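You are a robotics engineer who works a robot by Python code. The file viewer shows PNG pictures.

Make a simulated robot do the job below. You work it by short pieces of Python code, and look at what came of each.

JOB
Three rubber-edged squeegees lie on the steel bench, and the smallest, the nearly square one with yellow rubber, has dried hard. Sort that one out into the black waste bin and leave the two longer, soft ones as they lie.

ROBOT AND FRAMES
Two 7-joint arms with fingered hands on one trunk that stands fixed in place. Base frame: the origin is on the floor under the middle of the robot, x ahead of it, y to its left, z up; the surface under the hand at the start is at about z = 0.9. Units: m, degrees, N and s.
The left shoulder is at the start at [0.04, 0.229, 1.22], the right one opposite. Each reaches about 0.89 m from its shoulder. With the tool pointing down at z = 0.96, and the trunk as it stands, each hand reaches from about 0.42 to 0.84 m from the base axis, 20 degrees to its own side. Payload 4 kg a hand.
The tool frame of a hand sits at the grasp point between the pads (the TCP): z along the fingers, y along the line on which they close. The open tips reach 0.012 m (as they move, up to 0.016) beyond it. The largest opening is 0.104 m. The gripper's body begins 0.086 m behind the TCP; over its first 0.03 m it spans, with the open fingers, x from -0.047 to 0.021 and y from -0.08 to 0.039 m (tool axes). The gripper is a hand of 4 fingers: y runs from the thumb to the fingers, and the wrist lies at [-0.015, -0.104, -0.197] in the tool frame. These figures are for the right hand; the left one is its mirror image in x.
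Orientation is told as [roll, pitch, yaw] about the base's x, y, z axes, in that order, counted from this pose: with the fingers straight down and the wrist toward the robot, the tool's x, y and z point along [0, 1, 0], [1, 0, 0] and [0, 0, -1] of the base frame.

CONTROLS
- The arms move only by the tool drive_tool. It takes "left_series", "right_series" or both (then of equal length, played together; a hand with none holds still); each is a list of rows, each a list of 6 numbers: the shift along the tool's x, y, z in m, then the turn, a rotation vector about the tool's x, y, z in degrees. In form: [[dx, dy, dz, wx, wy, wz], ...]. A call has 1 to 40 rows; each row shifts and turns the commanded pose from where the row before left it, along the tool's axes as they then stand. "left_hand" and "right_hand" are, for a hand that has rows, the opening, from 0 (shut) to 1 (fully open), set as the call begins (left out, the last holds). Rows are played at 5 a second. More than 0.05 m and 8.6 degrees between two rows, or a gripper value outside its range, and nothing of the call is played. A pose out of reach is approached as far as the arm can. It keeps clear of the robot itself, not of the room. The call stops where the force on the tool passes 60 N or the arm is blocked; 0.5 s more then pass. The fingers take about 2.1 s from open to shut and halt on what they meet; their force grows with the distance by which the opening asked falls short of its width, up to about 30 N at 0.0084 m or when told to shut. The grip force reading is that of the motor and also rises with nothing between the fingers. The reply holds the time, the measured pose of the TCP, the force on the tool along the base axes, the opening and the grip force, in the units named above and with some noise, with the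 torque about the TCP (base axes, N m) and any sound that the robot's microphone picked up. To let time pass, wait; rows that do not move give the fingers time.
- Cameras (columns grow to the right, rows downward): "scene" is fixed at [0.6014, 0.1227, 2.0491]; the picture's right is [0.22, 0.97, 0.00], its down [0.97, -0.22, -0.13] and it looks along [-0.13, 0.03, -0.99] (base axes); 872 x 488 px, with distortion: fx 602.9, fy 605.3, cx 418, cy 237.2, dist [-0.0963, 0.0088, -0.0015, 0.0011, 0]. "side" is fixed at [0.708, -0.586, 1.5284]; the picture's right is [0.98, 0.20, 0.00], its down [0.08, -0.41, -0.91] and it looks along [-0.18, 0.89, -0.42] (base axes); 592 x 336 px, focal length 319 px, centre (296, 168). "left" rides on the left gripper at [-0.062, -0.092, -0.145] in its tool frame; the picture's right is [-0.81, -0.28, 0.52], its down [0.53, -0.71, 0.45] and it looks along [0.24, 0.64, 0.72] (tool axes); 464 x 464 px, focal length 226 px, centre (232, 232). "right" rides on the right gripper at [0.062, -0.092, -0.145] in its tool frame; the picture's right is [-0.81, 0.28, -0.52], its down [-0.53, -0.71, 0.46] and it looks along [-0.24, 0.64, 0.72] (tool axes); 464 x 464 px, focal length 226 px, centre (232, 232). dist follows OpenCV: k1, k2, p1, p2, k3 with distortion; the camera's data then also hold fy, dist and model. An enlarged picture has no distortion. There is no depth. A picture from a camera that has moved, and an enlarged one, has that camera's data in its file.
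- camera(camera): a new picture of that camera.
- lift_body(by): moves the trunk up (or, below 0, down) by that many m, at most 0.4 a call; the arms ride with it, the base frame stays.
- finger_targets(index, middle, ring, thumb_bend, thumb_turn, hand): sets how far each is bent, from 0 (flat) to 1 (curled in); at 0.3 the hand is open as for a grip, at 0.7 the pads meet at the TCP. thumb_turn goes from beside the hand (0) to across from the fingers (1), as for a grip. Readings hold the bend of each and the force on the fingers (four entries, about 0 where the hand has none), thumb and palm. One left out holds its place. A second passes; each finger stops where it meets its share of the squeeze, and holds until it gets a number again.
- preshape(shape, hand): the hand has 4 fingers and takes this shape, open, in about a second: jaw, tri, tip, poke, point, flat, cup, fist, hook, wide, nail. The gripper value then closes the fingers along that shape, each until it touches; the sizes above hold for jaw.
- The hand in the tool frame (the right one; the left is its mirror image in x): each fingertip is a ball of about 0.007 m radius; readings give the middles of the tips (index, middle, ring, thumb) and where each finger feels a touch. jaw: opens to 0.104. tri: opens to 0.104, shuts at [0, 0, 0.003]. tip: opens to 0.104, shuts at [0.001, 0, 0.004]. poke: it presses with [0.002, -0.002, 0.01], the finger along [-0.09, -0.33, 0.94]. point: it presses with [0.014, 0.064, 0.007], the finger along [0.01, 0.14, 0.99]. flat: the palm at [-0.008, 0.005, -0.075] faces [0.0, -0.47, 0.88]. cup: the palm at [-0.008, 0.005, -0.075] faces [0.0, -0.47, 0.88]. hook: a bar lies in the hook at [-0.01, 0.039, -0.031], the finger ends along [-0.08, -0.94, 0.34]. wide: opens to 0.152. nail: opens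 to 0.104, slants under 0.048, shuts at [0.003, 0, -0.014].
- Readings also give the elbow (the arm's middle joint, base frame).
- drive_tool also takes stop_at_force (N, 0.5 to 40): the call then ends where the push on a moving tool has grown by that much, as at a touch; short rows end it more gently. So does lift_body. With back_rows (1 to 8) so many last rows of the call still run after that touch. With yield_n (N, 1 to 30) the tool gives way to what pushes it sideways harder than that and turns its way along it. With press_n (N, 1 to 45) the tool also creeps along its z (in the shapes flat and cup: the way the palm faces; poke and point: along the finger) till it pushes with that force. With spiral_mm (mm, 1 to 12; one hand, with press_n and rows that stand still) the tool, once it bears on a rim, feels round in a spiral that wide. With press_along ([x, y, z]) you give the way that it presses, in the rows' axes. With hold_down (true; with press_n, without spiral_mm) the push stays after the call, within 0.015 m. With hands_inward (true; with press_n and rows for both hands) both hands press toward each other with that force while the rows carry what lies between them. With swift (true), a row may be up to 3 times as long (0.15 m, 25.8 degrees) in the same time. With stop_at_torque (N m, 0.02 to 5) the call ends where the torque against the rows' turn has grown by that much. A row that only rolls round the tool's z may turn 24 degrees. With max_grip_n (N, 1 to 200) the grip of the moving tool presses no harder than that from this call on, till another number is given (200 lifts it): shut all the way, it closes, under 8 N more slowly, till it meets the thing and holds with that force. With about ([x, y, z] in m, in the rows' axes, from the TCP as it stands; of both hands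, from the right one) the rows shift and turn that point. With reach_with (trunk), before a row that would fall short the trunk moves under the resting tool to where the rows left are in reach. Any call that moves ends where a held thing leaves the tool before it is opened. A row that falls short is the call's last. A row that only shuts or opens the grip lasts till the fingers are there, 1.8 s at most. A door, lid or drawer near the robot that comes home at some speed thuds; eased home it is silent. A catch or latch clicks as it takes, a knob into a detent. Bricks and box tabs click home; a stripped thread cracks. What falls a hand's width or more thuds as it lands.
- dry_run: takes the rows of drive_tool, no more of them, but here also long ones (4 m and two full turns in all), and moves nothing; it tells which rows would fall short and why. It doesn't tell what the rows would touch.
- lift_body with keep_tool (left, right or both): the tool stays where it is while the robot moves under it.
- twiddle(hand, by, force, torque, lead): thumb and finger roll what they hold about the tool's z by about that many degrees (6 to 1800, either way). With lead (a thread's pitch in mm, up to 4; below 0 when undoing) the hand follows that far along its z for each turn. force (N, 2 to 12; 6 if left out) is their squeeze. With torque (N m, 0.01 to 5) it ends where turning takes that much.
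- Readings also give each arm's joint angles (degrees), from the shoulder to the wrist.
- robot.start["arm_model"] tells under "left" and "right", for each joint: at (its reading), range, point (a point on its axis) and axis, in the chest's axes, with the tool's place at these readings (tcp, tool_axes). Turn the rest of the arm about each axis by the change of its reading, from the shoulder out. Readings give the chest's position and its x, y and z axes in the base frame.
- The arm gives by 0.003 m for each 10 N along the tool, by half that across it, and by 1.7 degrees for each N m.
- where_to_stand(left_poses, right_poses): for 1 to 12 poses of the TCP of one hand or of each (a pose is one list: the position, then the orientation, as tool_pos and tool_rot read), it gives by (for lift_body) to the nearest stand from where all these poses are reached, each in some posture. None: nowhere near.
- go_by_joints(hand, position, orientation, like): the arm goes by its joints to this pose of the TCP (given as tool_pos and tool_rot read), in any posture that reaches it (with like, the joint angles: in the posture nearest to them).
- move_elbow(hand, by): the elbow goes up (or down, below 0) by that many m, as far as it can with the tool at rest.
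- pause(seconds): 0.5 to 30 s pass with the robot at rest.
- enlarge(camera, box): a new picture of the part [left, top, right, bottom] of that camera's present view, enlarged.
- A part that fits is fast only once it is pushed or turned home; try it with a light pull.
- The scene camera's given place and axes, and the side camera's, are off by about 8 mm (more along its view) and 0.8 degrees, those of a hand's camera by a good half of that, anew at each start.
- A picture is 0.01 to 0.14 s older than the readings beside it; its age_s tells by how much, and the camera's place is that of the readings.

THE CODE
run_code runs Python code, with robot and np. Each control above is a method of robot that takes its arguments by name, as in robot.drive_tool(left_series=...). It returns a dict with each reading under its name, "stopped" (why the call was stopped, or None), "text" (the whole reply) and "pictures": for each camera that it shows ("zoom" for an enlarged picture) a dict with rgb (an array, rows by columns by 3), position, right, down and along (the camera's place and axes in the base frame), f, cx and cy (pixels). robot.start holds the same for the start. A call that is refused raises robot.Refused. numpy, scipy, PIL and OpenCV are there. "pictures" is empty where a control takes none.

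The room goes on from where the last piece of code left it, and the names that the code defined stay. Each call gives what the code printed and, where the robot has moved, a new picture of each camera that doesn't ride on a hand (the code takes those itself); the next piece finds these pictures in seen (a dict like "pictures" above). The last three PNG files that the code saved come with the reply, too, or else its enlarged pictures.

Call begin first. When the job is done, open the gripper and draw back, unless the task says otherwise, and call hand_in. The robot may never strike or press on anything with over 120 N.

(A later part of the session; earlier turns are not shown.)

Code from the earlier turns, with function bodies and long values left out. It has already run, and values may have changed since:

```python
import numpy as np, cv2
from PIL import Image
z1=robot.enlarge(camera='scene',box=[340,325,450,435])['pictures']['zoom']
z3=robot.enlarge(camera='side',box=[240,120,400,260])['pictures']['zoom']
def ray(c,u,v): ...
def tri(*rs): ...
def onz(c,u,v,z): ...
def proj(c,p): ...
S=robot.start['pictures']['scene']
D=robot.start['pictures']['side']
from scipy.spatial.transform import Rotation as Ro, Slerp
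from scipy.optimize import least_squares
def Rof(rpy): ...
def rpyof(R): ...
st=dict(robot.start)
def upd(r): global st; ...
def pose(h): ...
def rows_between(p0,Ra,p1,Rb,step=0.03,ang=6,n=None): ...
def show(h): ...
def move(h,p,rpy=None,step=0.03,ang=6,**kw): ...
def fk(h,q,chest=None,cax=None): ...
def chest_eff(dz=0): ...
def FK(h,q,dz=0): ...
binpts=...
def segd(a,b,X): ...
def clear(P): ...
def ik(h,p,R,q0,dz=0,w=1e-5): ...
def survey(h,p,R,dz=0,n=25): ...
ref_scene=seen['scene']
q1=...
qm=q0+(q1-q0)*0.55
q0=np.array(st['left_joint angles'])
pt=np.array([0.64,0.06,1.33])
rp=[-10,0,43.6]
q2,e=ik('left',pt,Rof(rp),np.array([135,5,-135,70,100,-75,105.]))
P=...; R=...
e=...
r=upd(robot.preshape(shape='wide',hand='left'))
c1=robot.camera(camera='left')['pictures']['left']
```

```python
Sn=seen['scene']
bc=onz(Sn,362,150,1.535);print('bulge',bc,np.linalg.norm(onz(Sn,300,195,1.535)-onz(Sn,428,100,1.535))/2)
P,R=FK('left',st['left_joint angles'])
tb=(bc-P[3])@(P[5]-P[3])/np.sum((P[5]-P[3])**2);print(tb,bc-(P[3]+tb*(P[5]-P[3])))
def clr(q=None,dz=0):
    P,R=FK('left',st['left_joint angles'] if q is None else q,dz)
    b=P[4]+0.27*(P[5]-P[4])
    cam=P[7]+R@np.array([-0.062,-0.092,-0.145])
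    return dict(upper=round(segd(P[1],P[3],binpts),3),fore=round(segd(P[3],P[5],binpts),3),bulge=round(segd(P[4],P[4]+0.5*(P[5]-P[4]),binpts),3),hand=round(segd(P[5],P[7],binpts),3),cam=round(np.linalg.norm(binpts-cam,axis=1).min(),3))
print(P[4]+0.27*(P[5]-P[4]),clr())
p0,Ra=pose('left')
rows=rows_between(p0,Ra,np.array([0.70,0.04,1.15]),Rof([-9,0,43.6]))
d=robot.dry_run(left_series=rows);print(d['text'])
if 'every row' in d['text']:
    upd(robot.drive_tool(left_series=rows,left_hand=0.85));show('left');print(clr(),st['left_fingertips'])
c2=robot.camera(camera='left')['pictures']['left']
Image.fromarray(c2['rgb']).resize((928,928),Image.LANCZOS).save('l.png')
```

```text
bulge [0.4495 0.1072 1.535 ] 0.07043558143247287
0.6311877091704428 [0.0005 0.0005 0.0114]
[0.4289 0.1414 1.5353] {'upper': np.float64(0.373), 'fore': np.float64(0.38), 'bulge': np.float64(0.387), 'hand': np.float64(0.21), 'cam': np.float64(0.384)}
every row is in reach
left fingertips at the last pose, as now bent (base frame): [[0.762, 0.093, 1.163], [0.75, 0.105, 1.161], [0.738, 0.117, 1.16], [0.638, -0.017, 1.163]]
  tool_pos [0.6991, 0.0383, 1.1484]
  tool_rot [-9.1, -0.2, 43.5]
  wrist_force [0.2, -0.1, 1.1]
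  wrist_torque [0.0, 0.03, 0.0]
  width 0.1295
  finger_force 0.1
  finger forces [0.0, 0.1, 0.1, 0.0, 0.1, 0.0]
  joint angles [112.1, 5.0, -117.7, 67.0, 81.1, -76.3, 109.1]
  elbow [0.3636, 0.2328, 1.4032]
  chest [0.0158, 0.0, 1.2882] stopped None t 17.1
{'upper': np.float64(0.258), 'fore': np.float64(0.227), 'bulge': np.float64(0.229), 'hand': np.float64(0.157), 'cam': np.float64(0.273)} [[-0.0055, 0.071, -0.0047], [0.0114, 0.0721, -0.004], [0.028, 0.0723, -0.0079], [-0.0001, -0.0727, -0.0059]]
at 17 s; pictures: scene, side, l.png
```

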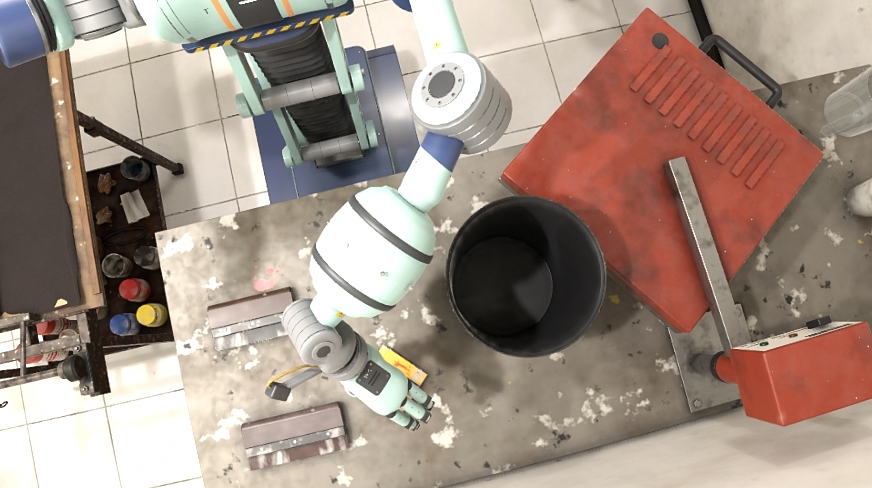

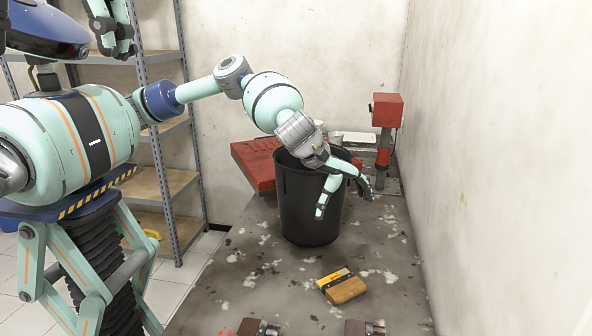

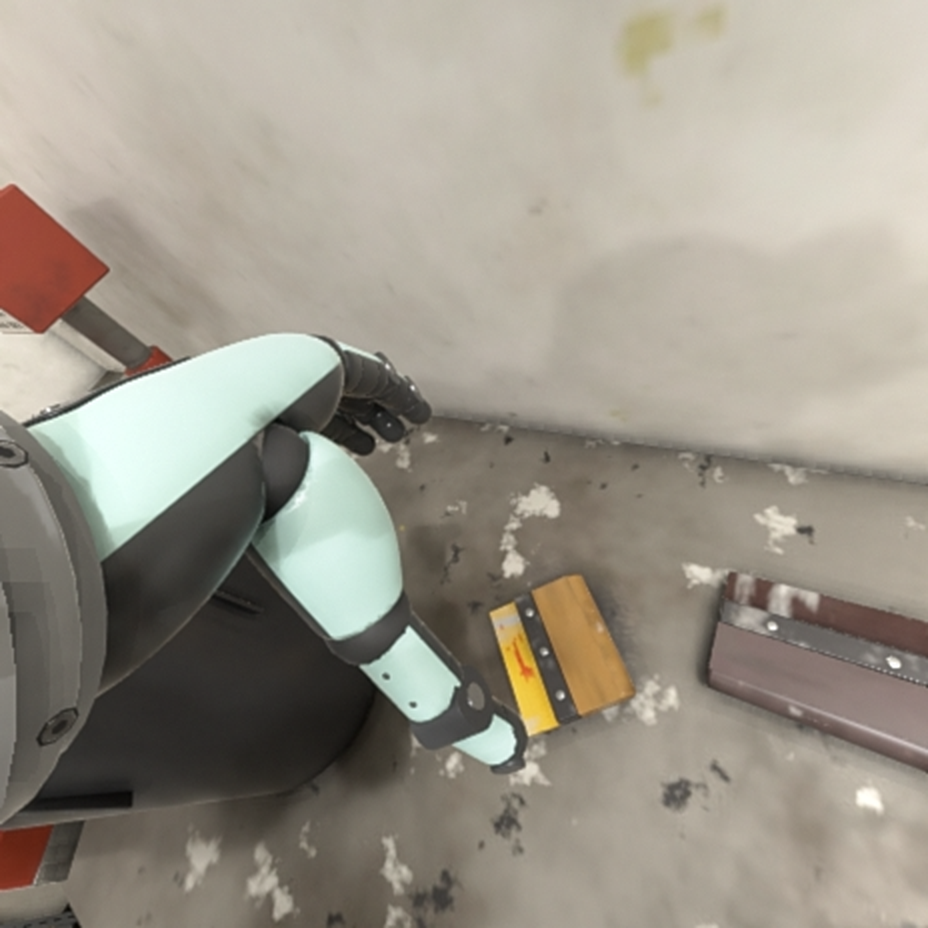

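```python
def h2(c,u,v): return ray(c,(u+0.5)/2-0.5,(v+0.5)/2-0.5)
for a,b,c in [((370,177),(629,671),(560,695)),((434,222),(615,642),(545,652)),((500,267),(602,614),(530,613))]:
    print(tri(ray(z1,*a),h2(c2,*c))[0],tri(h2(c1,*b),h2(c2,*c))[0],onz(c2,c[0]/2,c[1]/2,0.922))
r=upd(robot.move_elbow(hand='left',by=0.04));show('left');print(clr())
p0,Ra=pose('left')
rows=rows_between(p0,Ra,np.array([0.71,0.04,1.05]),Rof([-9,0,43.6]),step=0.02)
d=robot.dry_run(left_series=rows);print(d['text'])
if 'every row' in d['text']:
    upd(robot.drive_tool(left_series=rows));show('left');print(clr())
c3=robot.camera(camera='left')['pictures']['left']
Image.fromarray(c3['rgb']).resize((928,928),Image.LANCZOS).save('l.png')
```

```text
[0.6722 0.0362 0.9519] [0.6746 0.0417 0.9308] [0.6746 0.0433 0.922 ]
[0.6958 0.0574 0.9475] [0.6993 0.0643 0.9254] [0.6993 0.0647 0.922 ]
[0.7195 0.0797 0.9453] [0.7234 0.0857 0.9294] [0.724  0.0876 0.922 ]
  tool_pos [0.6989, 0.0378, 1.1481]
  tool_rot [-9.1, -0.1, 43.5]
  wrist_force [0.3, 1.0, -0.2]
  wrist_torque [-0.04, 0.0, -0.01]
  width 0.1295
  finger_force 0.1
  finger forces [0.0, 0.0, 0.1, 0.1, 0.1, 0.1]
  joint angles [120.3, -1.3, -135.0, 67.2, 97.2, -64.6, 109.7]
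  elbow [0.3461, 0.2009, 1.4476]
  chest [0.0181, -0.0001, 1.2908] stopped None t 18.3
{'upper': np.float64(0.302), 'fore': np.float64(0.243), 'bulge': np.float64(0.249), 'hand': np.float64(0.159), 'cam': np.float64(0.274)}
every row is in reach
left fingertips at the last pose, as now bent (base frame): [[0.766, 0.086, 1.057], [0.755, 0.099, 1.053], [0.743, 0.112, 1.055], [0.657, -0.009, 1.057]]
  tool_pos [0.7116, 0.0417, 1.0515]
  tool_rot [-9.1, 0.0, 43.7]
  wrist_force [0.1, 0.5, 0.9]
  wrist_torque [-0.01, 0.02, -0.02]
  width 0.1295
  finger_force 0.0
  finger forces [0.0, 0.1, 0.0, 0.1, 0.0, 0.0]
  joint angles [103.1, 2.8, -122.7, 63.5, 76.2, -69.2, 113.9]
  elbow [0.3795, 0.2167, 1.3546]
  chest [0.0183, 0.0, 1.2905] stopped None t 20.3
{'upper': np.float64(0.204), 'fore': np.float64(0.156), 'bulge': np.float64(0.156), 'hand': np.float64(0.159), 'cam': np.float64(0.237)}
at 20 s; pictures: scene, side, l.png
```

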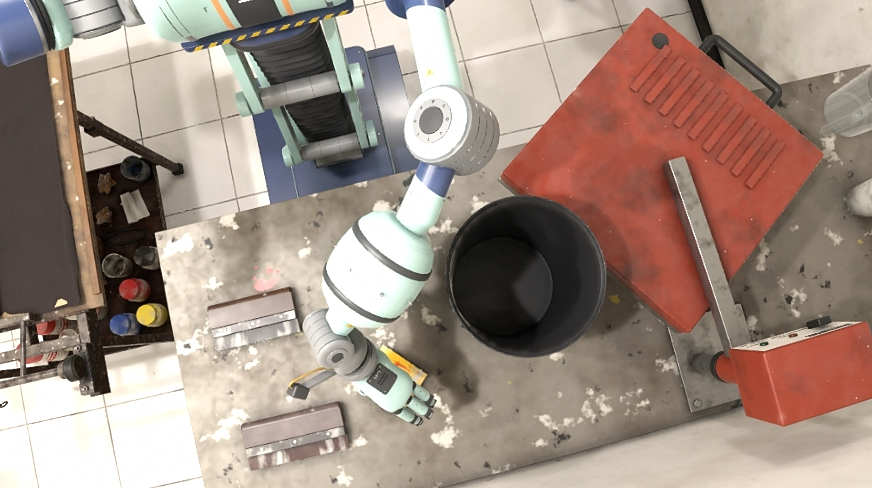

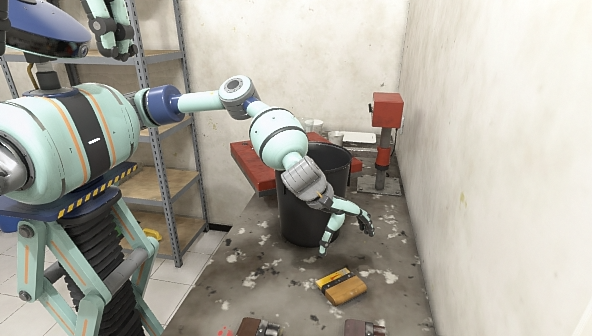

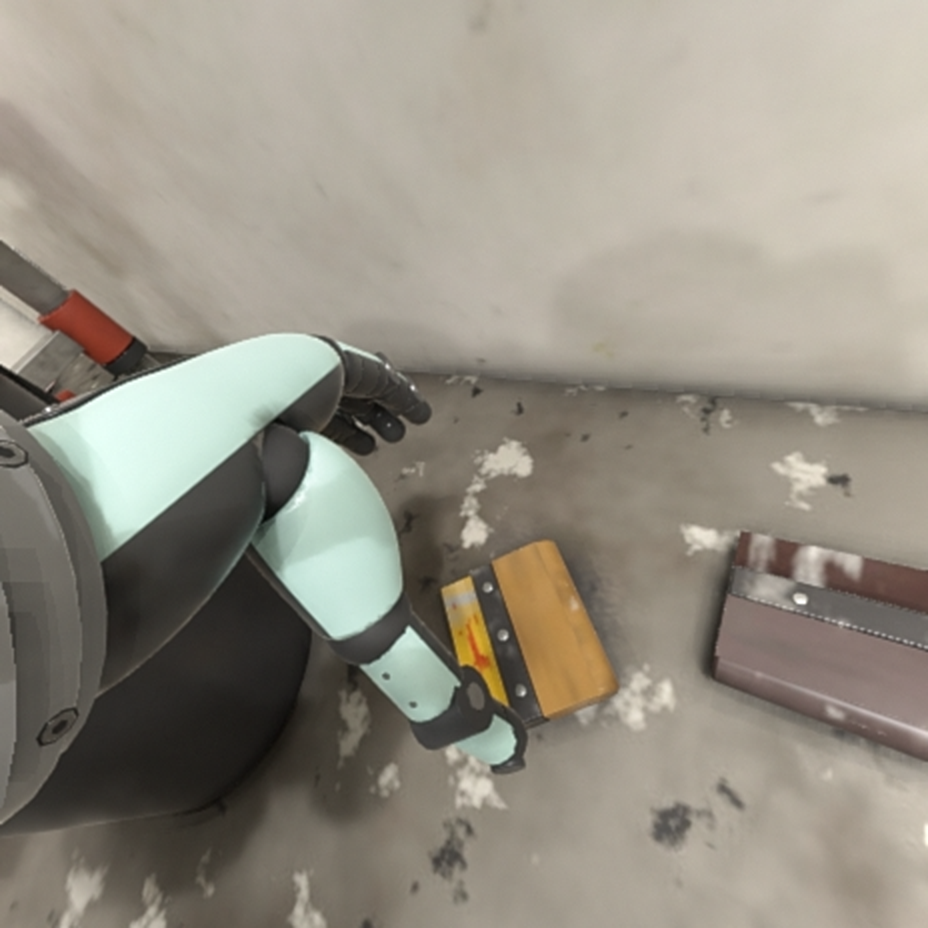

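```python
RV=[]
for b,c,d_ in [((629,671),(560,695),(520,691)),((615,642),(545,652),(503,635)),((602,614),(530,613),(488,587))]:
    p=tri(h2(c1,*b),h2(c2,*c),h2(c3,*d_));print(p[0],np.round(p[1],4),onz(c3,d_[0]/2,d_[1]/2,0.924));RV.append(p[0])
for uv in [(493,560),(553,540),(618,688),(545,717),(441,586),(470,574)]: print(uv,onz(c3,uv[0]/2,uv[1]/2,0.922))
def ik3(p,R,q0,q3,dz=0):
    def f(q):
        P,Rt=FK('left',q,dz);return np.r_[P[-1]-p,0.2*Ro.from_matrix(Rt@R.T).as_rotvec(),1e-3*(q[2]-q3)]
    s=least_squares(f,q0);return s.x,np.linalg.norm(s.fun[:6])
qc=np.array(st['left_joint angles'])
for roll in (-3,-6,-9):
  for pit in (0,-3):
    for q3 in (-110,-122,-140):
        q,e=ik3(np.array([0.716,0.047,0.912]),Rof([roll,pit,42.5]),qc,q3)
        print(roll,pit,q3,q.round(),round(e,4),{k:float(v) for k,v in clr(q).items()})
```

```text
[0.6752 0.0426 0.925 ] [0.0004 0.0007 0.0005] [0.6751 0.0421 0.924 ]
[0.6999 0.0648 0.9234] [0.     0.0005 0.0005] [0.7002 0.0641 0.924 ]
[0.7247 0.0869 0.9244] [0.0003 0.0009 0.0006] [0.7251 0.0863 0.924 ]
(493, 560) [0.7442 0.0917 0.922 ]
(553, 540) [0.77  0.056 0.922]
(618, 688) [ 0.698  -0.0075  0.922 ]
(545, 717) [0.6687 0.0246 0.922 ]
(441, 586) [0.7149 0.1215 0.922 ]
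(470, 574) [0.7297 0.104  0.922 ]
-3 0 -110 [  80.   -3. -110.   42.   58.  -70.  103.] 0.0 {'upper': 0.112, 'fore': 0.085, 'bulge': 0.067, 'hand': 0.179, 'cam': 0.251}
-3 0 -122 [  84.   -5. -122.   42.   69.  -65.  106.] 0.0 {'upper': 0.125, 'fore': 0.093, 'bulge': 0.08, 'hand': 0.179, 'cam': 0.251}
-3 0 -140 [  89.   -9. -140.   42.   86.  -58.  108.] 0.0 {'upper': 0.149, 'fore': 0.108, 'bulge': 0.102, 'hand': 0.179, 'cam': 0.251}
-3 -3 -110 [  80.   -3. -110.   44.   54.  -71.  106.] 0.0 {'upper': 0.111, 'fore': 0.087, 'bulge': 0.069, 'hand': 0.182, 'cam': 0.255}
-3 -3 -122 [  84.   -5. -122.   44.   65.  -67.  109.] 0.0 {'upper': 0.124, 'fore': 0.095, 'bulge': 0.082, 'hand': 0.182, 'cam': 0.255}
-3 -3 -140 [  89.   -9. -140.   44.   82.  -59.  111.] 0.0 {'upper': 0.15, 'fore': 0.112, 'bulge': 0.105, 'hand': 0.182, 'cam': 0.255}
-6 0 -110 [  81.    0. -110.   47.   56.  -69.  108.] 0.0 {'upper': 0.105, 'fore': 0.075, 'bulge': 0.058, 'hand': 0.173, 'cam': 0.243}
-6 0 -122 [  85.   -2. -122.   47.   66.  -64.  111.] 0.0 {'upper': 0.121, 'fore': 0.084, 'bulge': 0.072, 'hand': 0.173, 'cam': 0.243}
-6 0 -140 [  91.   -7. -140.   47.   83.  -56.  113.] 0.0 {'upper': 0.149, 'fore': 0.102, 'bulge': 0.096, 'hand': 0.173, 'cam': 0.243}
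-6 -3 -110 [  80.   -0. -110.   49.   52.  -70.  110.] 0.0 {'upper': 0.105, 'fore': 0.078, 'bulge': 0.06, 'hand': 0.177, 'cam': 0.248}
-6 -3 -122 [  85.   -2. -122.   49.   62.  -65.  113.] 0.0 {'upper': 0.12, 'fore': 0.087, 'bulge': 0.074, 'hand': 0.177, 'cam': 0.248}
-6 -3 -140 [  91.   -8. -140.   49.   79.  -57.  117.] 0.0 {'upper': 0.149, 'fore': 0.106, 'bulge': 0.1, 'hand': 0.177, 'cam': 0.248}
-9 0 -110 [  81.    2. -110.   52.   54.  -67.  112.] 0.0 {'upper': 0.101, 'fore': 0.067, 'bulge': 0.05, 'hand': 0.166, 'cam': 0.236}
-9 0 -122 [  86.    0. -122.   52.   64.  -62.  115.] 0.0 {'upper': 0.118, 'fore': 0.077, 'bulge': 0.065, 'hand': 0.166, 'cam': 0.236}
-9 0 -140 [  92.   -5. -140.   52.   80.  -53.  118.] 0.0 {'upper': 0.149, 'fore': 0.096, 'bulge': 0.091, 'hand': 0.166, 'cam': 0.236}
-9 -3 -110 [  80.    2. -110.   53.   50.  -69.  114.] 0.0 {'upper': 0.1, 'fore': 0.07, 'bulge': 0.052, 'hand': 0.171, 'cam': 0.24}
-9 -3 -122 [  85.   -0. -122.   53.   60.  -64.  118.] 0.0 {'upper': 0.117, 'fore': 0.08, 'bulge': 0.067, 'hand': 0.171, 'cam': 0.24}
-9 -3 -140 [  92.   -6. -140.   53.   76.  -55.  122.] 0.0 {'upper': 0.15, 'fore': 0.1, 'bulge': 0.094, 'hand': 0.171, 'cam': 0.24}
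at 20 s; pictures: none, as the robot has not moved
```

```python
print('bench',tri(h2(c1,712,735),h2(c2,677,794),h2(c3,668,825))[0],tri(h2(c1,838,735),h2(c2,869,799))[0],tri(h2(c2,716,769),h2(c3,728,793))[0])
def clr(q=None,dz=0):
    P,R=FK('left',st['left_joint angles'] if q is None else q,dz)
    b=P[3]+0.63*(P[5]-P[3])
    cam=P[7]+R@np.array([-0.062,-0.092,-0.145])
    return dict(upper=round(float(segd(P[1],P[3],binpts)),3),fore=round(float(segd(P[3],P[5],binpts)),3),bulge=round(float(np.linalg.norm(binpts-b,axis=1).min()),3),hand=round(float(segd(P[5],P[7],binpts)),3),cam=round(float(np.linalg.norm(binpts-cam,axis=1).min()),3))
G=np.array([0.716,0.045,0.914])
p0,Ra=pose('left')
for roll in (3,0,-3):
    for q3 in (-105,-122,-140):
        q,e=ik3(G,Rof([roll,0,42]),qc,q3)
        print(roll,q3,q.round(),round(e,4),clr(q))
    Rb=Rof([roll,0,42]);pm=np.array([0.716,0.045,1.0])
    print(robot.dry_run(left_series=rows_between(p0,Ra,pm,Rb)+rows_between(pm,Rb,G,Rb,step=0.015))['text'])
```

```text
bench [ 0.6502 -0.043   0.909 ] [ 0.6961 -0.1409  0.894 ] [ 0.6738 -0.0618  0.9384]
3 -105 [  77.   -9. -105.   29.   56.  -73.   92.] 0.0 {'upper': 0.135, 'fore': 0.112, 'bulge': 0.134, 'hand': 0.187, 'cam': 0.267}
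3 -122 [  81.  -11. -122.   29.   73.  -69.   94.] 0.0 {'upper': 0.143, 'fore': 0.117, 'bulge': 0.135, 'hand': 0.187, 'cam': 0.267}
3 -140 [  85.  -14. -140.   29.   91.  -64.   95.] 0.0 {'upper': 0.155, 'fore': 0.125, 'bulge': 0.139, 'hand': 0.187, 'cam': 0.267}
left hand would fall short: row 9 (row 9: the arm is stretched; short by 0.015 m and 0.0 degrees; the last pose is in reach with the trunk moved by -0.05 m; with reach_with the robot looks for a place from which the rows are in reach)
left fingertips at the last pose, as now bent (base frame): [[0.772, 0.086, 0.918], [0.762, 0.1, 0.918], [0.75, 0.112, 0.923], [0.661, -0.006, 0.92]]
0 -105 [  78.   -5. -105.   37.   55.  -72.   97.] 0.0 {'upper': 0.119, 'fore': 0.095, 'bulge': 0.12, 'hand': 0.185, 'cam': 0.259}
0 -122 [  83.   -7. -122.   37.   71.  -67.  100.] 0.0 {'upper': 0.132, 'fore': 0.103, 'bulge': 0.123, 'hand': 0.185, 'cam': 0.259}
0 -140 [  88.  -11. -140.   37.   89.  -61.  102.] 0.0 {'upper': 0.152, 'fore': 0.116, 'bulge': 0.129, 'hand': 0.185, 'cam': 0.259}
every row is in reach
left fingertips at the last pose, as now bent (base frame): [[0.772, 0.087, 0.919], [0.761, 0.1, 0.918], [0.75, 0.113, 0.922], [0.661, -0.005, 0.92]]
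-3 -105 [  79.   -2. -105.   43.   53.  -72.  102.] 0.0 {'upper': 0.108, 'fore': 0.083, 'bulge': 0.109, 'hand': 0.18, 'cam': 0.252}
-3 -122 [  85.   -5. -122.   43.   69.  -65.  106.] 0.0 {'upper': 0.126, 'fore': 0.093, 'bulge': 0.113, 'hand': 0.18, 'cam': 0.252}
-3 -140 [  90.   -9. -140.   43.   86.  -58.  107.] 0.0 {'upper': 0.15, 'fore': 0.109, 'bulge': 0.12, 'hand': 0.18, 'cam': 0.252}
every row is in reach
left fingertips at the last pose, as now bent (base frame): [[0.772, 0.087, 0.919], [0.761, 0.1, 0.917], [0.749, 0.113, 0.92], [0.661, -0.005, 0.92]]
at 20 s; pictures: scene, side
```

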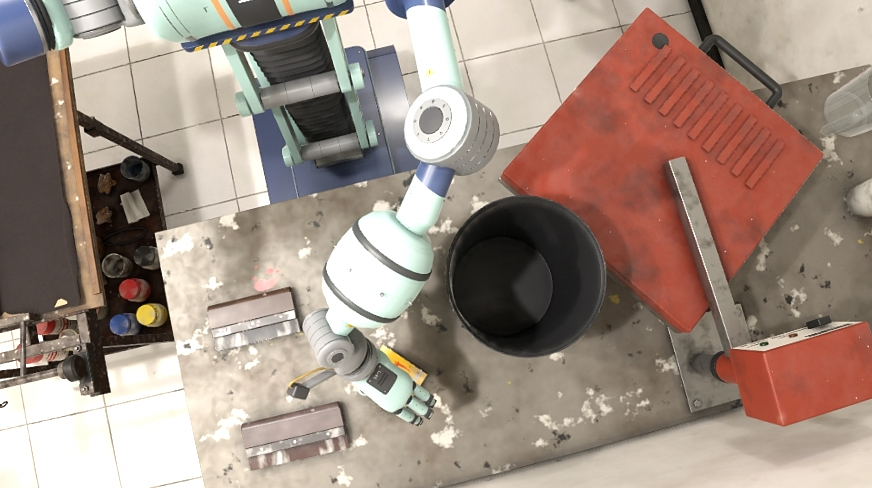

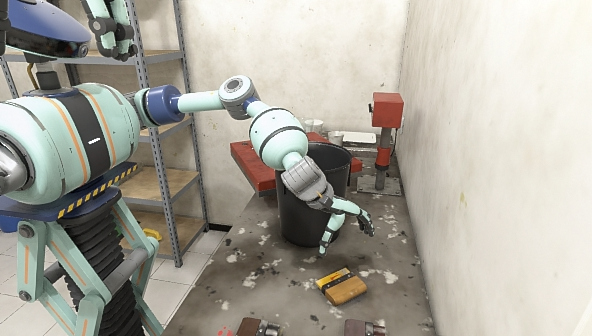

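```python
GR=[-1.5,0,42]
move('left',[0.716,0.045,1.0],GR,step=0.02,ang=3);print(clr())
move('left',[0.716,0.045,0.95],GR,step=0.012,stop_at_force=6,left_hand=0.82);show('left');print(clr(),st['left_fingertips'])
c4=robot.camera(camera='left')['pictures']['left']
Image.fromarray(c4['rgb']).resize((928,928),Image.LANCZOS).save('l.png')
z=robot.enlarge(camera='side',box=[280,210,400,320])['pictures']['zoom'];Image.fromarray(z['rgb']).save('s.png')
```

```text
{'upper': 0.153, 'fore': 0.122, 'bulge': 0.13, 'hand': 0.174, 'cam': 0.247}
  tool_pos [0.7156, 0.0448, 0.9499]
  tool_rot [-1.4, 0.2, 42.1]
  wrist_force [0.6, -0.9, 0.3]
  wrist_torque [-0.01, 0.06, -0.01]
  width 0.125
  finger_force 0.0
  finger forces [0.0, 0.2, 0.1, 0.0, 0.0, 0.0]
  joint angles [83.6, -1.4, -107.3, 45.4, 58.5, -74.6, 100.6]
  elbow [0.3817, 0.1889, 1.2408]
  chest [0.0181, 0.0005, 1.2885] stopped None t 24.5
{'upper': 0.118, 'fore': 0.09, 'bulge': 0.109, 'hand': 0.177, 'cam': 0.25} [[-0.0053, 0.0693, -0.0033], [0.0114, 0.0698, -0.0022], [0.0267, 0.0696, -0.0066], [0.0005, -0.0691, -0.0045]]
at 25 s; pictures: scene, side, l.png, s.png
```

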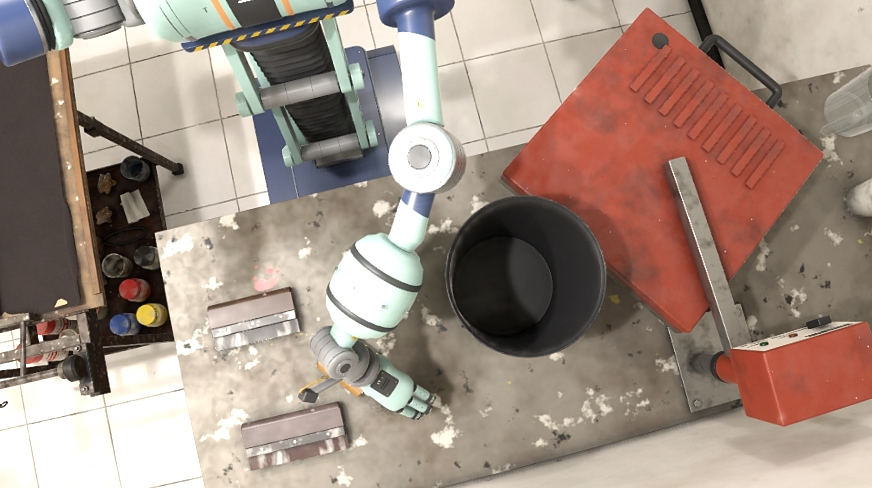

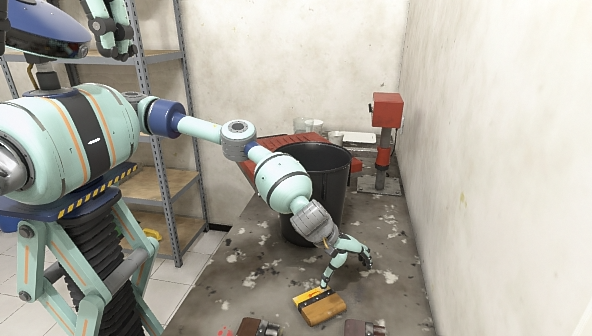

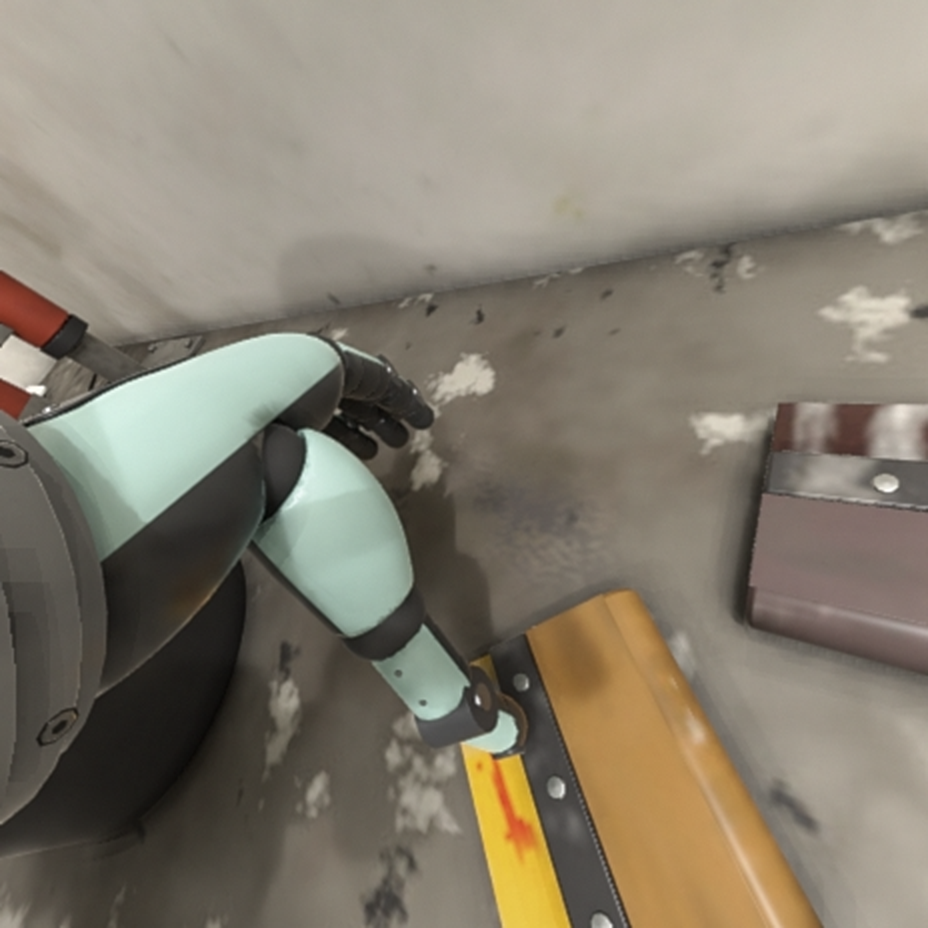

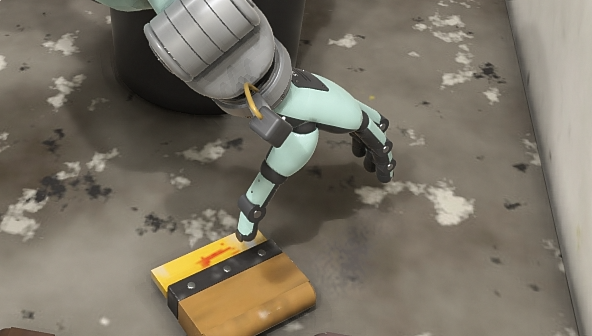

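```python
print(st['text'])
move('left',[0.70,0.03,1.06],GR,step=0.015);show('left');print(clr())
c5=robot.camera(camera='left')['pictures']['left']
Image.fromarray(c5['rgb']).resize((928,928),Image.LANCZOS).save('l.png')
zs=robot.enlarge(camera='side',box=[270,256,390,336])['pictures']['zoom'];Image.fromarray(zs['rgb']).save('s.png')
Sn=robot.camera(camera='scene')['pictures']['scene']
a=ref_scene['rgb'].astype(int);b=Sn['rgb'].astype(int)
Image.fromarray(np.clip(np.abs(a-b)*3,0,255).astype(np.uint8)).save('d.png')
```

```text
t: 24.5
left_tool_pos: [0.7156, 0.0448, 0.9499]
left_tool_rot: [-1.4, 0.2, 42.1]
left_wrist_force: [0.6, -0.9, 0.3]
left_wrist_torque: [-0.01, 0.06, -0.01]
left_width: 0.125
left_finger_force: 0.0
left_shape: wide
left_bend: [0.25, 0.24, 0.23, 0.0, 1.0]
left_finger forces: [0.0, 0.2, 0.1, 0.0, 0.0, 0.0]
left_fingertips: [[-0.0053, 0.0693, -0.0033], [0.0114, 0.0698, -0.0022], [0.0267, 0.0696, -0.0066], [0.0005, -0.0691, -0.0045]]
left_joint angles: [83.6, -1.4, -107.3, 45.4, 58.5, -74.6, 100.6]
left_elbow: [0.3817, 0.1889, 1.2408]
right_tool_pos: [0.4466, -0.331, 1.51]
right_tool_rot: [-0.2, 0.0, 10.0]
right_wrist_force: [-0.1, 0.7, 0.1]
right_wrist_torque: [-0.01, 0.01, -0.01]
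right_width: 0.1037
right_finger_force: 0.1
right_shape: jaw
right_bend: [0.3, 0.3, 0.3, 0.3, 0.97]
right_finger forces: [0.1, 0.0, 0.1, 0.0, 0.1, 0.1]
right_fingertips: [[0.0064, 0.0577, 0.0026], [-0.011, 0.0592, 0.0046], [-0.0288, 0.0592, 0.0], [0.0004, -0.0589, 0.0021]]
right_joint angles: [142.0, 55.2, -83.7, 85.5, -77.6, 105.8, -154.7]
right_elbow: [0.1767, -0.4984, 1.4663]
left joints allow a turn about the tool's z of: [70.0, -10.0]
trunk travel left (down, up): [-0.495, 0.012]
chest position: [0.0181, 0.0005, 1.2885]
chest axes: [[0.9999, 0.0, -0.0137], [0.0, 1.0, 0.0002], [0.0137, -0.0002, 0.9999]]
  tool_pos [0.7002, 0.0309, 1.0599]
  tool_rot [-1.6, 0.1, 42.2]
  wrist_force [-0.4, 0.8, -0.4]
  wrist_torque [-0.01, -0.03, -0.01]
  width 0.125
  finger_force 0.0
  finger forces [0.0, 0.1, 0.0, 0.1, 0.0, 0.0]
  joint angles [87.9, 3.1, -90.7, 57.9, 51.3, -91.1, 97.9]
  elbow [0.3858, 0.2179, 1.2739]
  chest [0.017, -0.0019, 1.2894] stopped None t 26.6
{'upper': 0.136, 'fore': 0.128, 'bulge': 0.153, 'hand': 0.175, 'cam': 0.261}
at 27 s; pictures: scene, side, l.png, s.png, d.png
```

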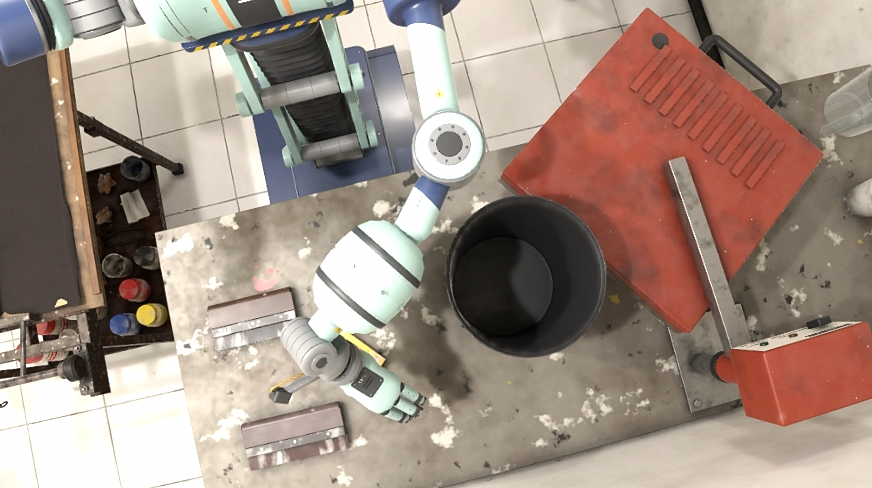

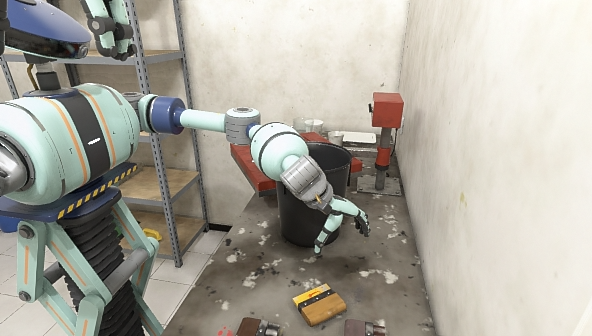

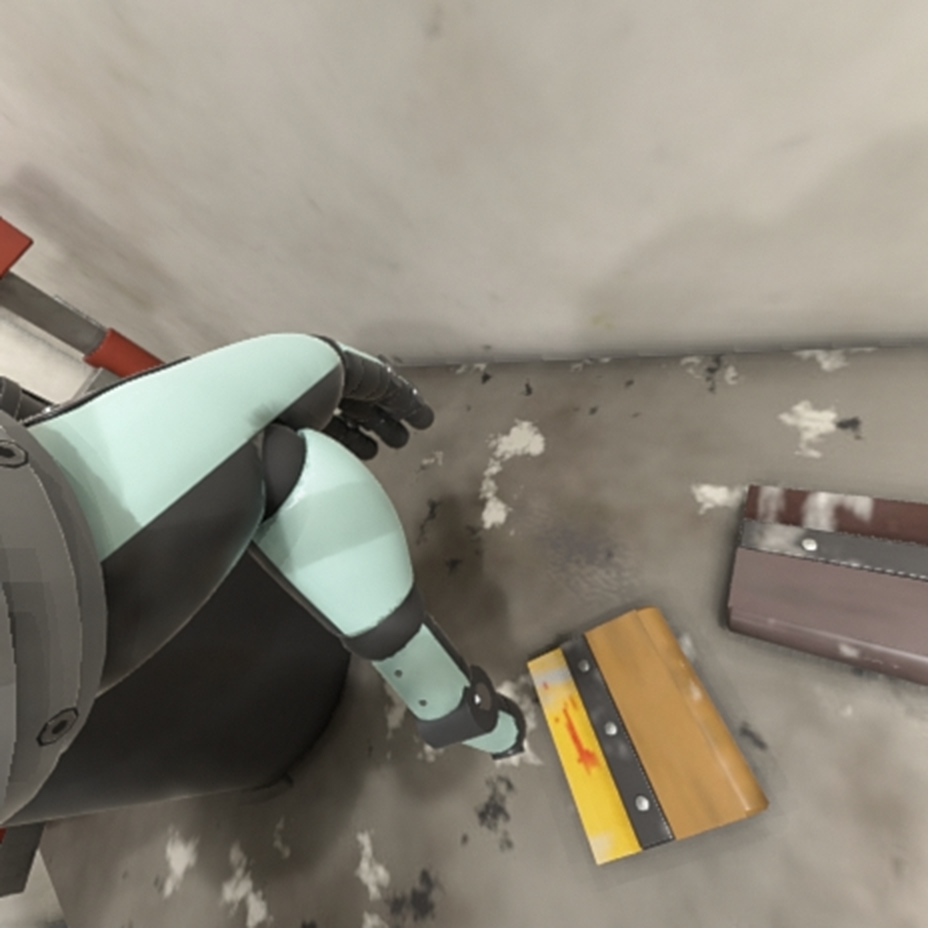

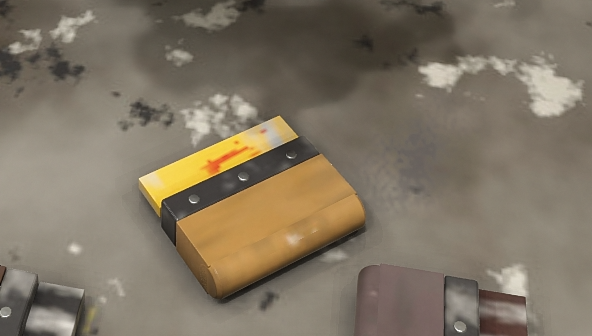

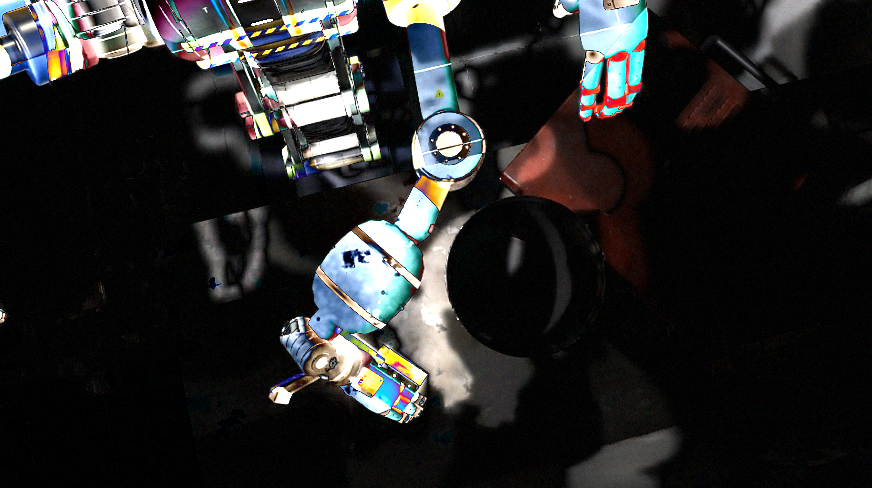

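```python
RV=[]
for b,c in [((601,922),(642,803)),((556,787),(611,729)),((521,682),(585,666))]:
    p=onz(c5,c[0]/2-.25,c[1]/2-.25,0.924);RV.append(p)
    print(tri(h2(c4,*b),h2(c5,*c))[0],onz(c4,b[0]/2-.25,b[1]/2-.25,0.924),p)
al=RV[2]-RV[0];al/=np.linalg.norm(al);hd=np.array([al[1],-al[0],0]);yaw=np.degrees(np.arctan2(al[1],al[0]));print(yaw)
for uv in [(584,634),(655,607),(767,803),(675,840),(528,660),(597,863)]:
    p=onz(c5,uv[0]/2-.25,uv[1]/2-.25,0.922 if uv[0]>580 and uv[1]<850 else 0.915);print(uv,p,(p-RV[1])@al,(p-RV[1])@hd)
print('long one corners',onz(c5,728/2,622/2,0.91),onz(c5,750/2,486/2,0.915))
G=RV[1]+0.024*hd;G[2]=0.914;print(G)
qc=np.array(st['left_joint angles'])
p0,Ra=pose('left')
for roll in (0,-2):
    for q3 in (-80,-105,-122,-140):
        q,e=ik3(G,Rof([roll,0,yaw]),qc,q3)
        print(roll,q3,q.round(),round(e,4),clr(q))
    Rb=Rof([roll,0,yaw]);pm=G+[0,0,0.08]
    print(robot.dry_run(left_series=rows_between(p0,Ra,pm,Rb)+rows_between(pm,Rb,G,Rb,step=0.015))['text'])
```

```text
[ 0.6245 -0.0219  0.9062] [ 0.6306 -0.0252  0.924 ] [ 0.6271 -0.025   0.924 ]
[0.6515 0.0007 0.9086] [ 0.6548 -0.0038  0.924 ] [ 0.6523 -0.0035  0.924 ]
[0.6788 0.0209 0.9167] [0.6799 0.0182 0.924 ] [0.6779 0.0181 0.924 ]
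40.34500760890301
(584, 634) [0.6951 0.024  0.922 ] 0.05045847676999383 0.00674086393908911
(655, 607) [ 0.7221 -0.0119  0.922 ] 0.04778845018482649 0.05157857353085491
(767, 803) [ 0.6504 -0.074   0.922 ] -0.04702408631653795 0.052488458392923515
(675, 840) [ 0.6194 -0.0413  0.922 ] -0.04953334428729183 0.007439073122788262
(528, 660) [0.6693 0.0571 0.915 ] 0.05217420287088615 -0.03514735606271262
(597, 863) [ 0.5919 -0.0087  0.915 ] -0.04942685445889299 -0.03511915384609287
long one corners [ 0.7265 -0.0479  0.91  ] [ 0.8089 -0.0487  0.915 ]
[ 0.6678 -0.0218  0.914 ]
0 -80 [ 68.  -7. -80.  47.  28. -87.  97.] 0.0 {'upper': 0.131, 'fore': 0.127, 'bulge': 0.175, 'hand': 0.231, 'cam': 0.312}
0 -105 [  78.   -8. -105.   47.   52.  -79.  106.] 0.0 {'upper': 0.13, 'fore': 0.125, 'bulge': 0.172, 'hand': 0.231, 'cam': 0.312}
0 -122 [  85.  -11. -122.   46.   69.  -72.  110.] 0.0 {'upper': 0.15, 'fore': 0.141, 'bulge': 0.177, 'hand': 0.231, 'cam': 0.312}
0 -140 [  91.  -16. -140.   46.   88.  -64.  112.] 0.0 {'upper': 0.181, 'fore': 0.164, 'bulge': 0.186, 'hand': 0.231, 'cam': 0.312}
every row is in reach
left fingertips at the last pose, as now bent (base frame): [[0.724, 0.019, 0.917], [0.713, 0.032, 0.916], [0.703, 0.045, 0.92], [0.614, -0.065, 0.917]]
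-2 -80 [ 67.  -5. -80.  50.  27. -86.  99.] 0.0 {'upper': 0.124, 'fore': 0.121, 'bulge': 0.169, 'hand': 0.231, 'cam': 0.308}
-2 -105 [  79.   -6. -105.   50.   52.  -78.  108.] 0.0 {'upper': 0.123, 'fore': 0.118, 'bulge': 0.166, 'hand': 0.231, 'cam': 0.308}
-2 -122 [  86.   -9. -122.   50.   68.  -71.  113.] 0.0 {'upper': 0.146, 'fore': 0.135, 'bulge': 0.171, 'hand': 0.231, 'cam': 0.308}
-2 -140 [  92.  -15. -140.   50.   86.  -62.  115.] 0.0 {'upper': 0.18, 'fore': 0.16, 'bulge': 0.181, 'hand': 0.231, 'cam': 0.308}
every row is in reach
left fingertips at the last pose, as now bent (base frame): [[0.724, 0.019, 0.917], [0.713, 0.032, 0.916], [0.703, 0.045, 0.919], [0.614, -0.065, 0.917]]
at 27 s; pictures: scene, side
```

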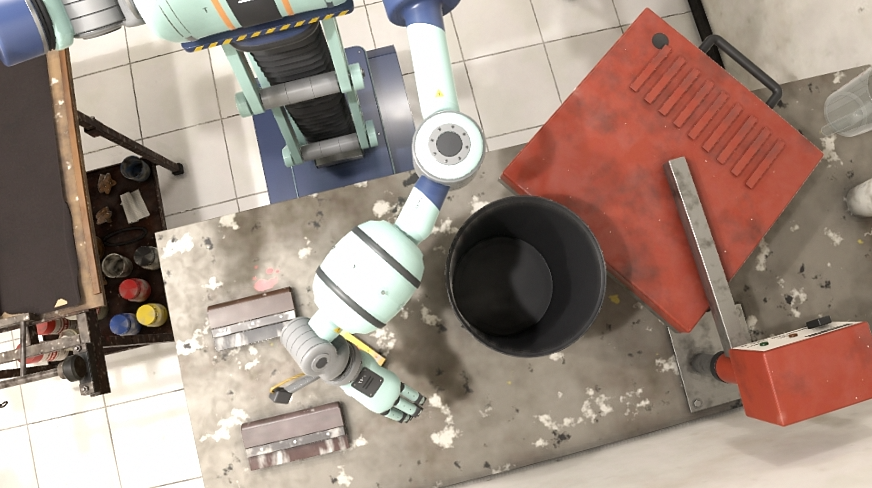

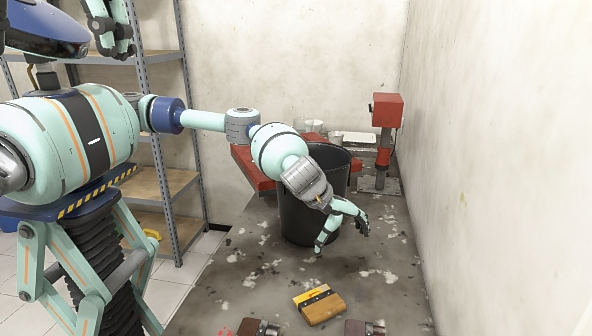

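```python
GR=[0,0,40.5]
upd(robot.move_elbow(hand='left',by=0.08));print(st['left_joint angles'],clr())
move('left',[G[0],G[1],1.0],GR,step=0.02,ang=3);print(clr())
move('left',[G[0],G[1],0.95],GR,step=0.012,stop_at_force=6);show('left');print(clr(),st['left_fingertips'])
c6=robot.camera(camera='left')['pictures']['left']
Image.fromarray(c6['rgb']).resize((928,928),Image.LANCZOS).save('l.png')
zs2=robot.enlarge(camera='side',box=[270,256,390,336])['pictures']['zoom'];Image.fromarray(zs2['rgb']).save('s.png')
print([np.array(proj(c6,p))*2 for p in RV])
```

```text
[105.6, -3.3, -128.0, 57.8, 86.4, -71.6, 105.4] {'upper': 0.222, 'fore': 0.182, 'bulge': 0.183, 'hand': 0.174, 'cam': 0.259}
{'upper': 0.157, 'fore': 0.147, 'bulge': 0.177, 'hand': 0.219, 'cam': 0.301}
  tool_pos [0.6672, -0.0227, 0.9498]
  tool_rot [0.2, 0.1, 40.4]
  wrist_force [0.1, 0.2, 0.1]
  wrist_torque [-0.03, 0.0, 0.03]
  width 0.125
  finger_force 0.1
  finger forces [0.1, 0.0, 0.0, 0.1, 0.0, 0.0]
  joint angles [82.4, -6.2, -104.8, 51.1, 55.4, -82.3, 106.3]
  elbow [0.3733, 0.1615, 1.2391]
  chest [0.0182, -0.0006, 1.2917] stopped None t 32.5
{'upper': 0.132, 'fore': 0.127, 'bulge': 0.17, 'hand': 0.228, 'cam': 0.309} [[-0.0053, 0.0693, -0.0033], [0.0114, 0.0698, -0.0022], [0.0267, 0.0696, -0.0066], [0.0005, -0.0691, -0.0045]]
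[array([474.2308, 664.4326]), array([452.9919, 591.5808]), array([435.9154, 531.6155])]
at 33 s; pictures: scene, side, l.png, s.png
```

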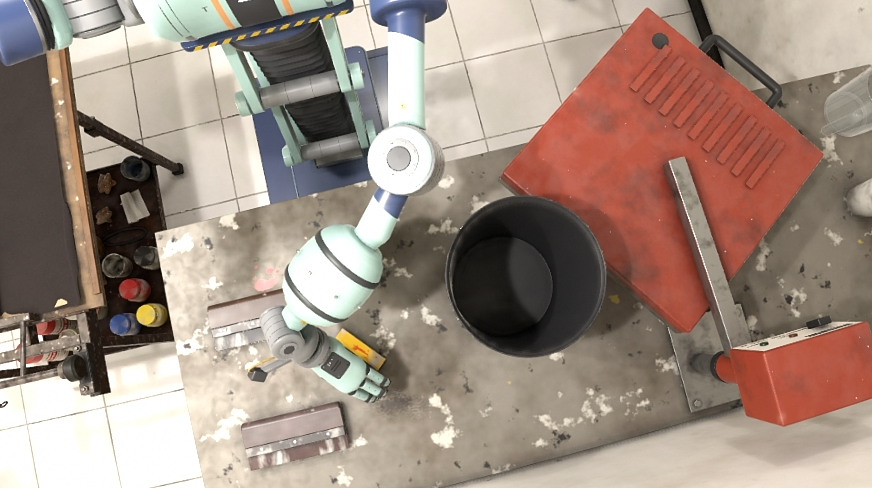

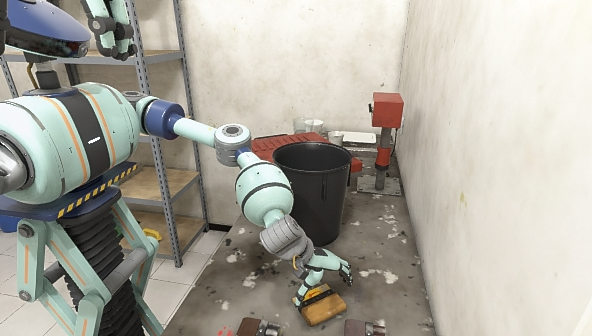

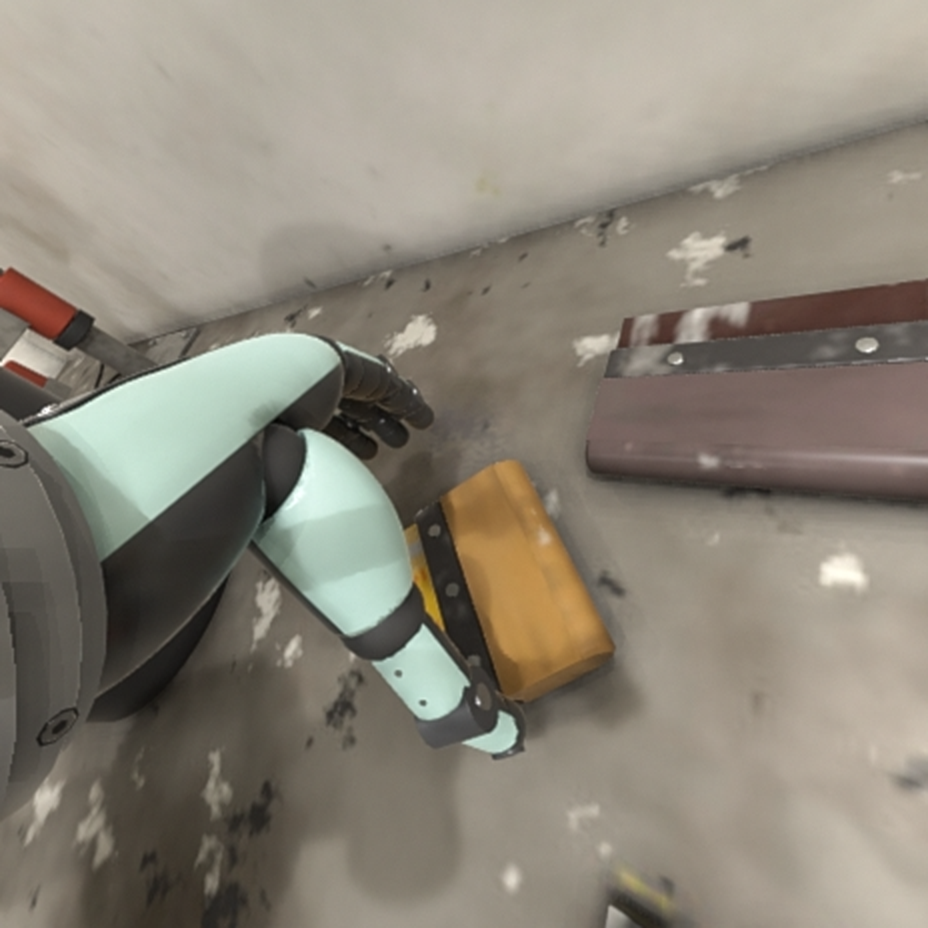

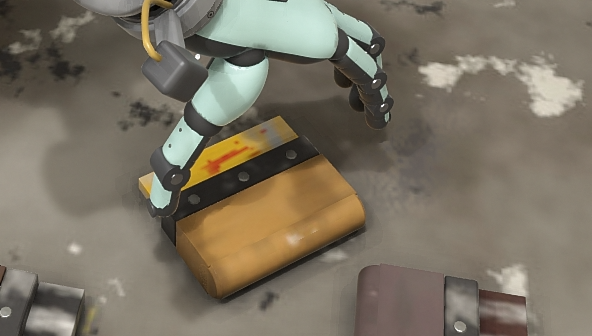

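```python
move('left',[G[0]+0.0005,G[1]+0.0005,0.914],GR,step=0.006,stop_at_force=4);show('left');print(clr(),st['left_fingertips'])
c7=robot.camera(camera='left')['pictures']['left']
Image.fromarray(c7['rgb']).resize((928,928),Image.LANCZOS).save('l.png')
zs2=robot.enlarge(camera='side',box=[270,256,390,336])['pictures']['zoom'];Image.fromarray(zs2['rgb']).save('s.png')
print([np.array(proj(c7,p))*2 for p in RV])
```

```text
tool_pos [0.6706, -0.02, 0.9145]
  tool_rot [0.1, 0.1, 40.4]
  wrist_force [-0.5, 0.0, 0.0]
  wrist_torque [0.01, -0.01, -0.03]
  width 0.125
  finger_force 0.1
  finger forces [0.1, 0.0, 0.0, 0.1, 0.0, 0.1]
  joint angles [74.8, -7.0, -96.2, 46.5, 44.1, -82.5, 103.0]
  elbow [0.3643, 0.1553, 1.1952]
  chest [0.0177, 0.0002, 1.2894] stopped None t 34.5
{'upper': 0.124, 'fore': 0.121, 'bulge': 0.171, 'hand': 0.23, 'cam': 0.311} [[-0.0053, 0.0693, -0.0033], [0.0114, 0.0698, -0.0022], [0.0267, 0.0696, -0.0066], [0.0005, -0.0691, -0.0045]]
[array([417.6772, 658.771 ]), array([399.8043, 575.3557]), array([385.9972, 508.9046])]
at 34 s; pictures: scene, side, l.png, s.png
```

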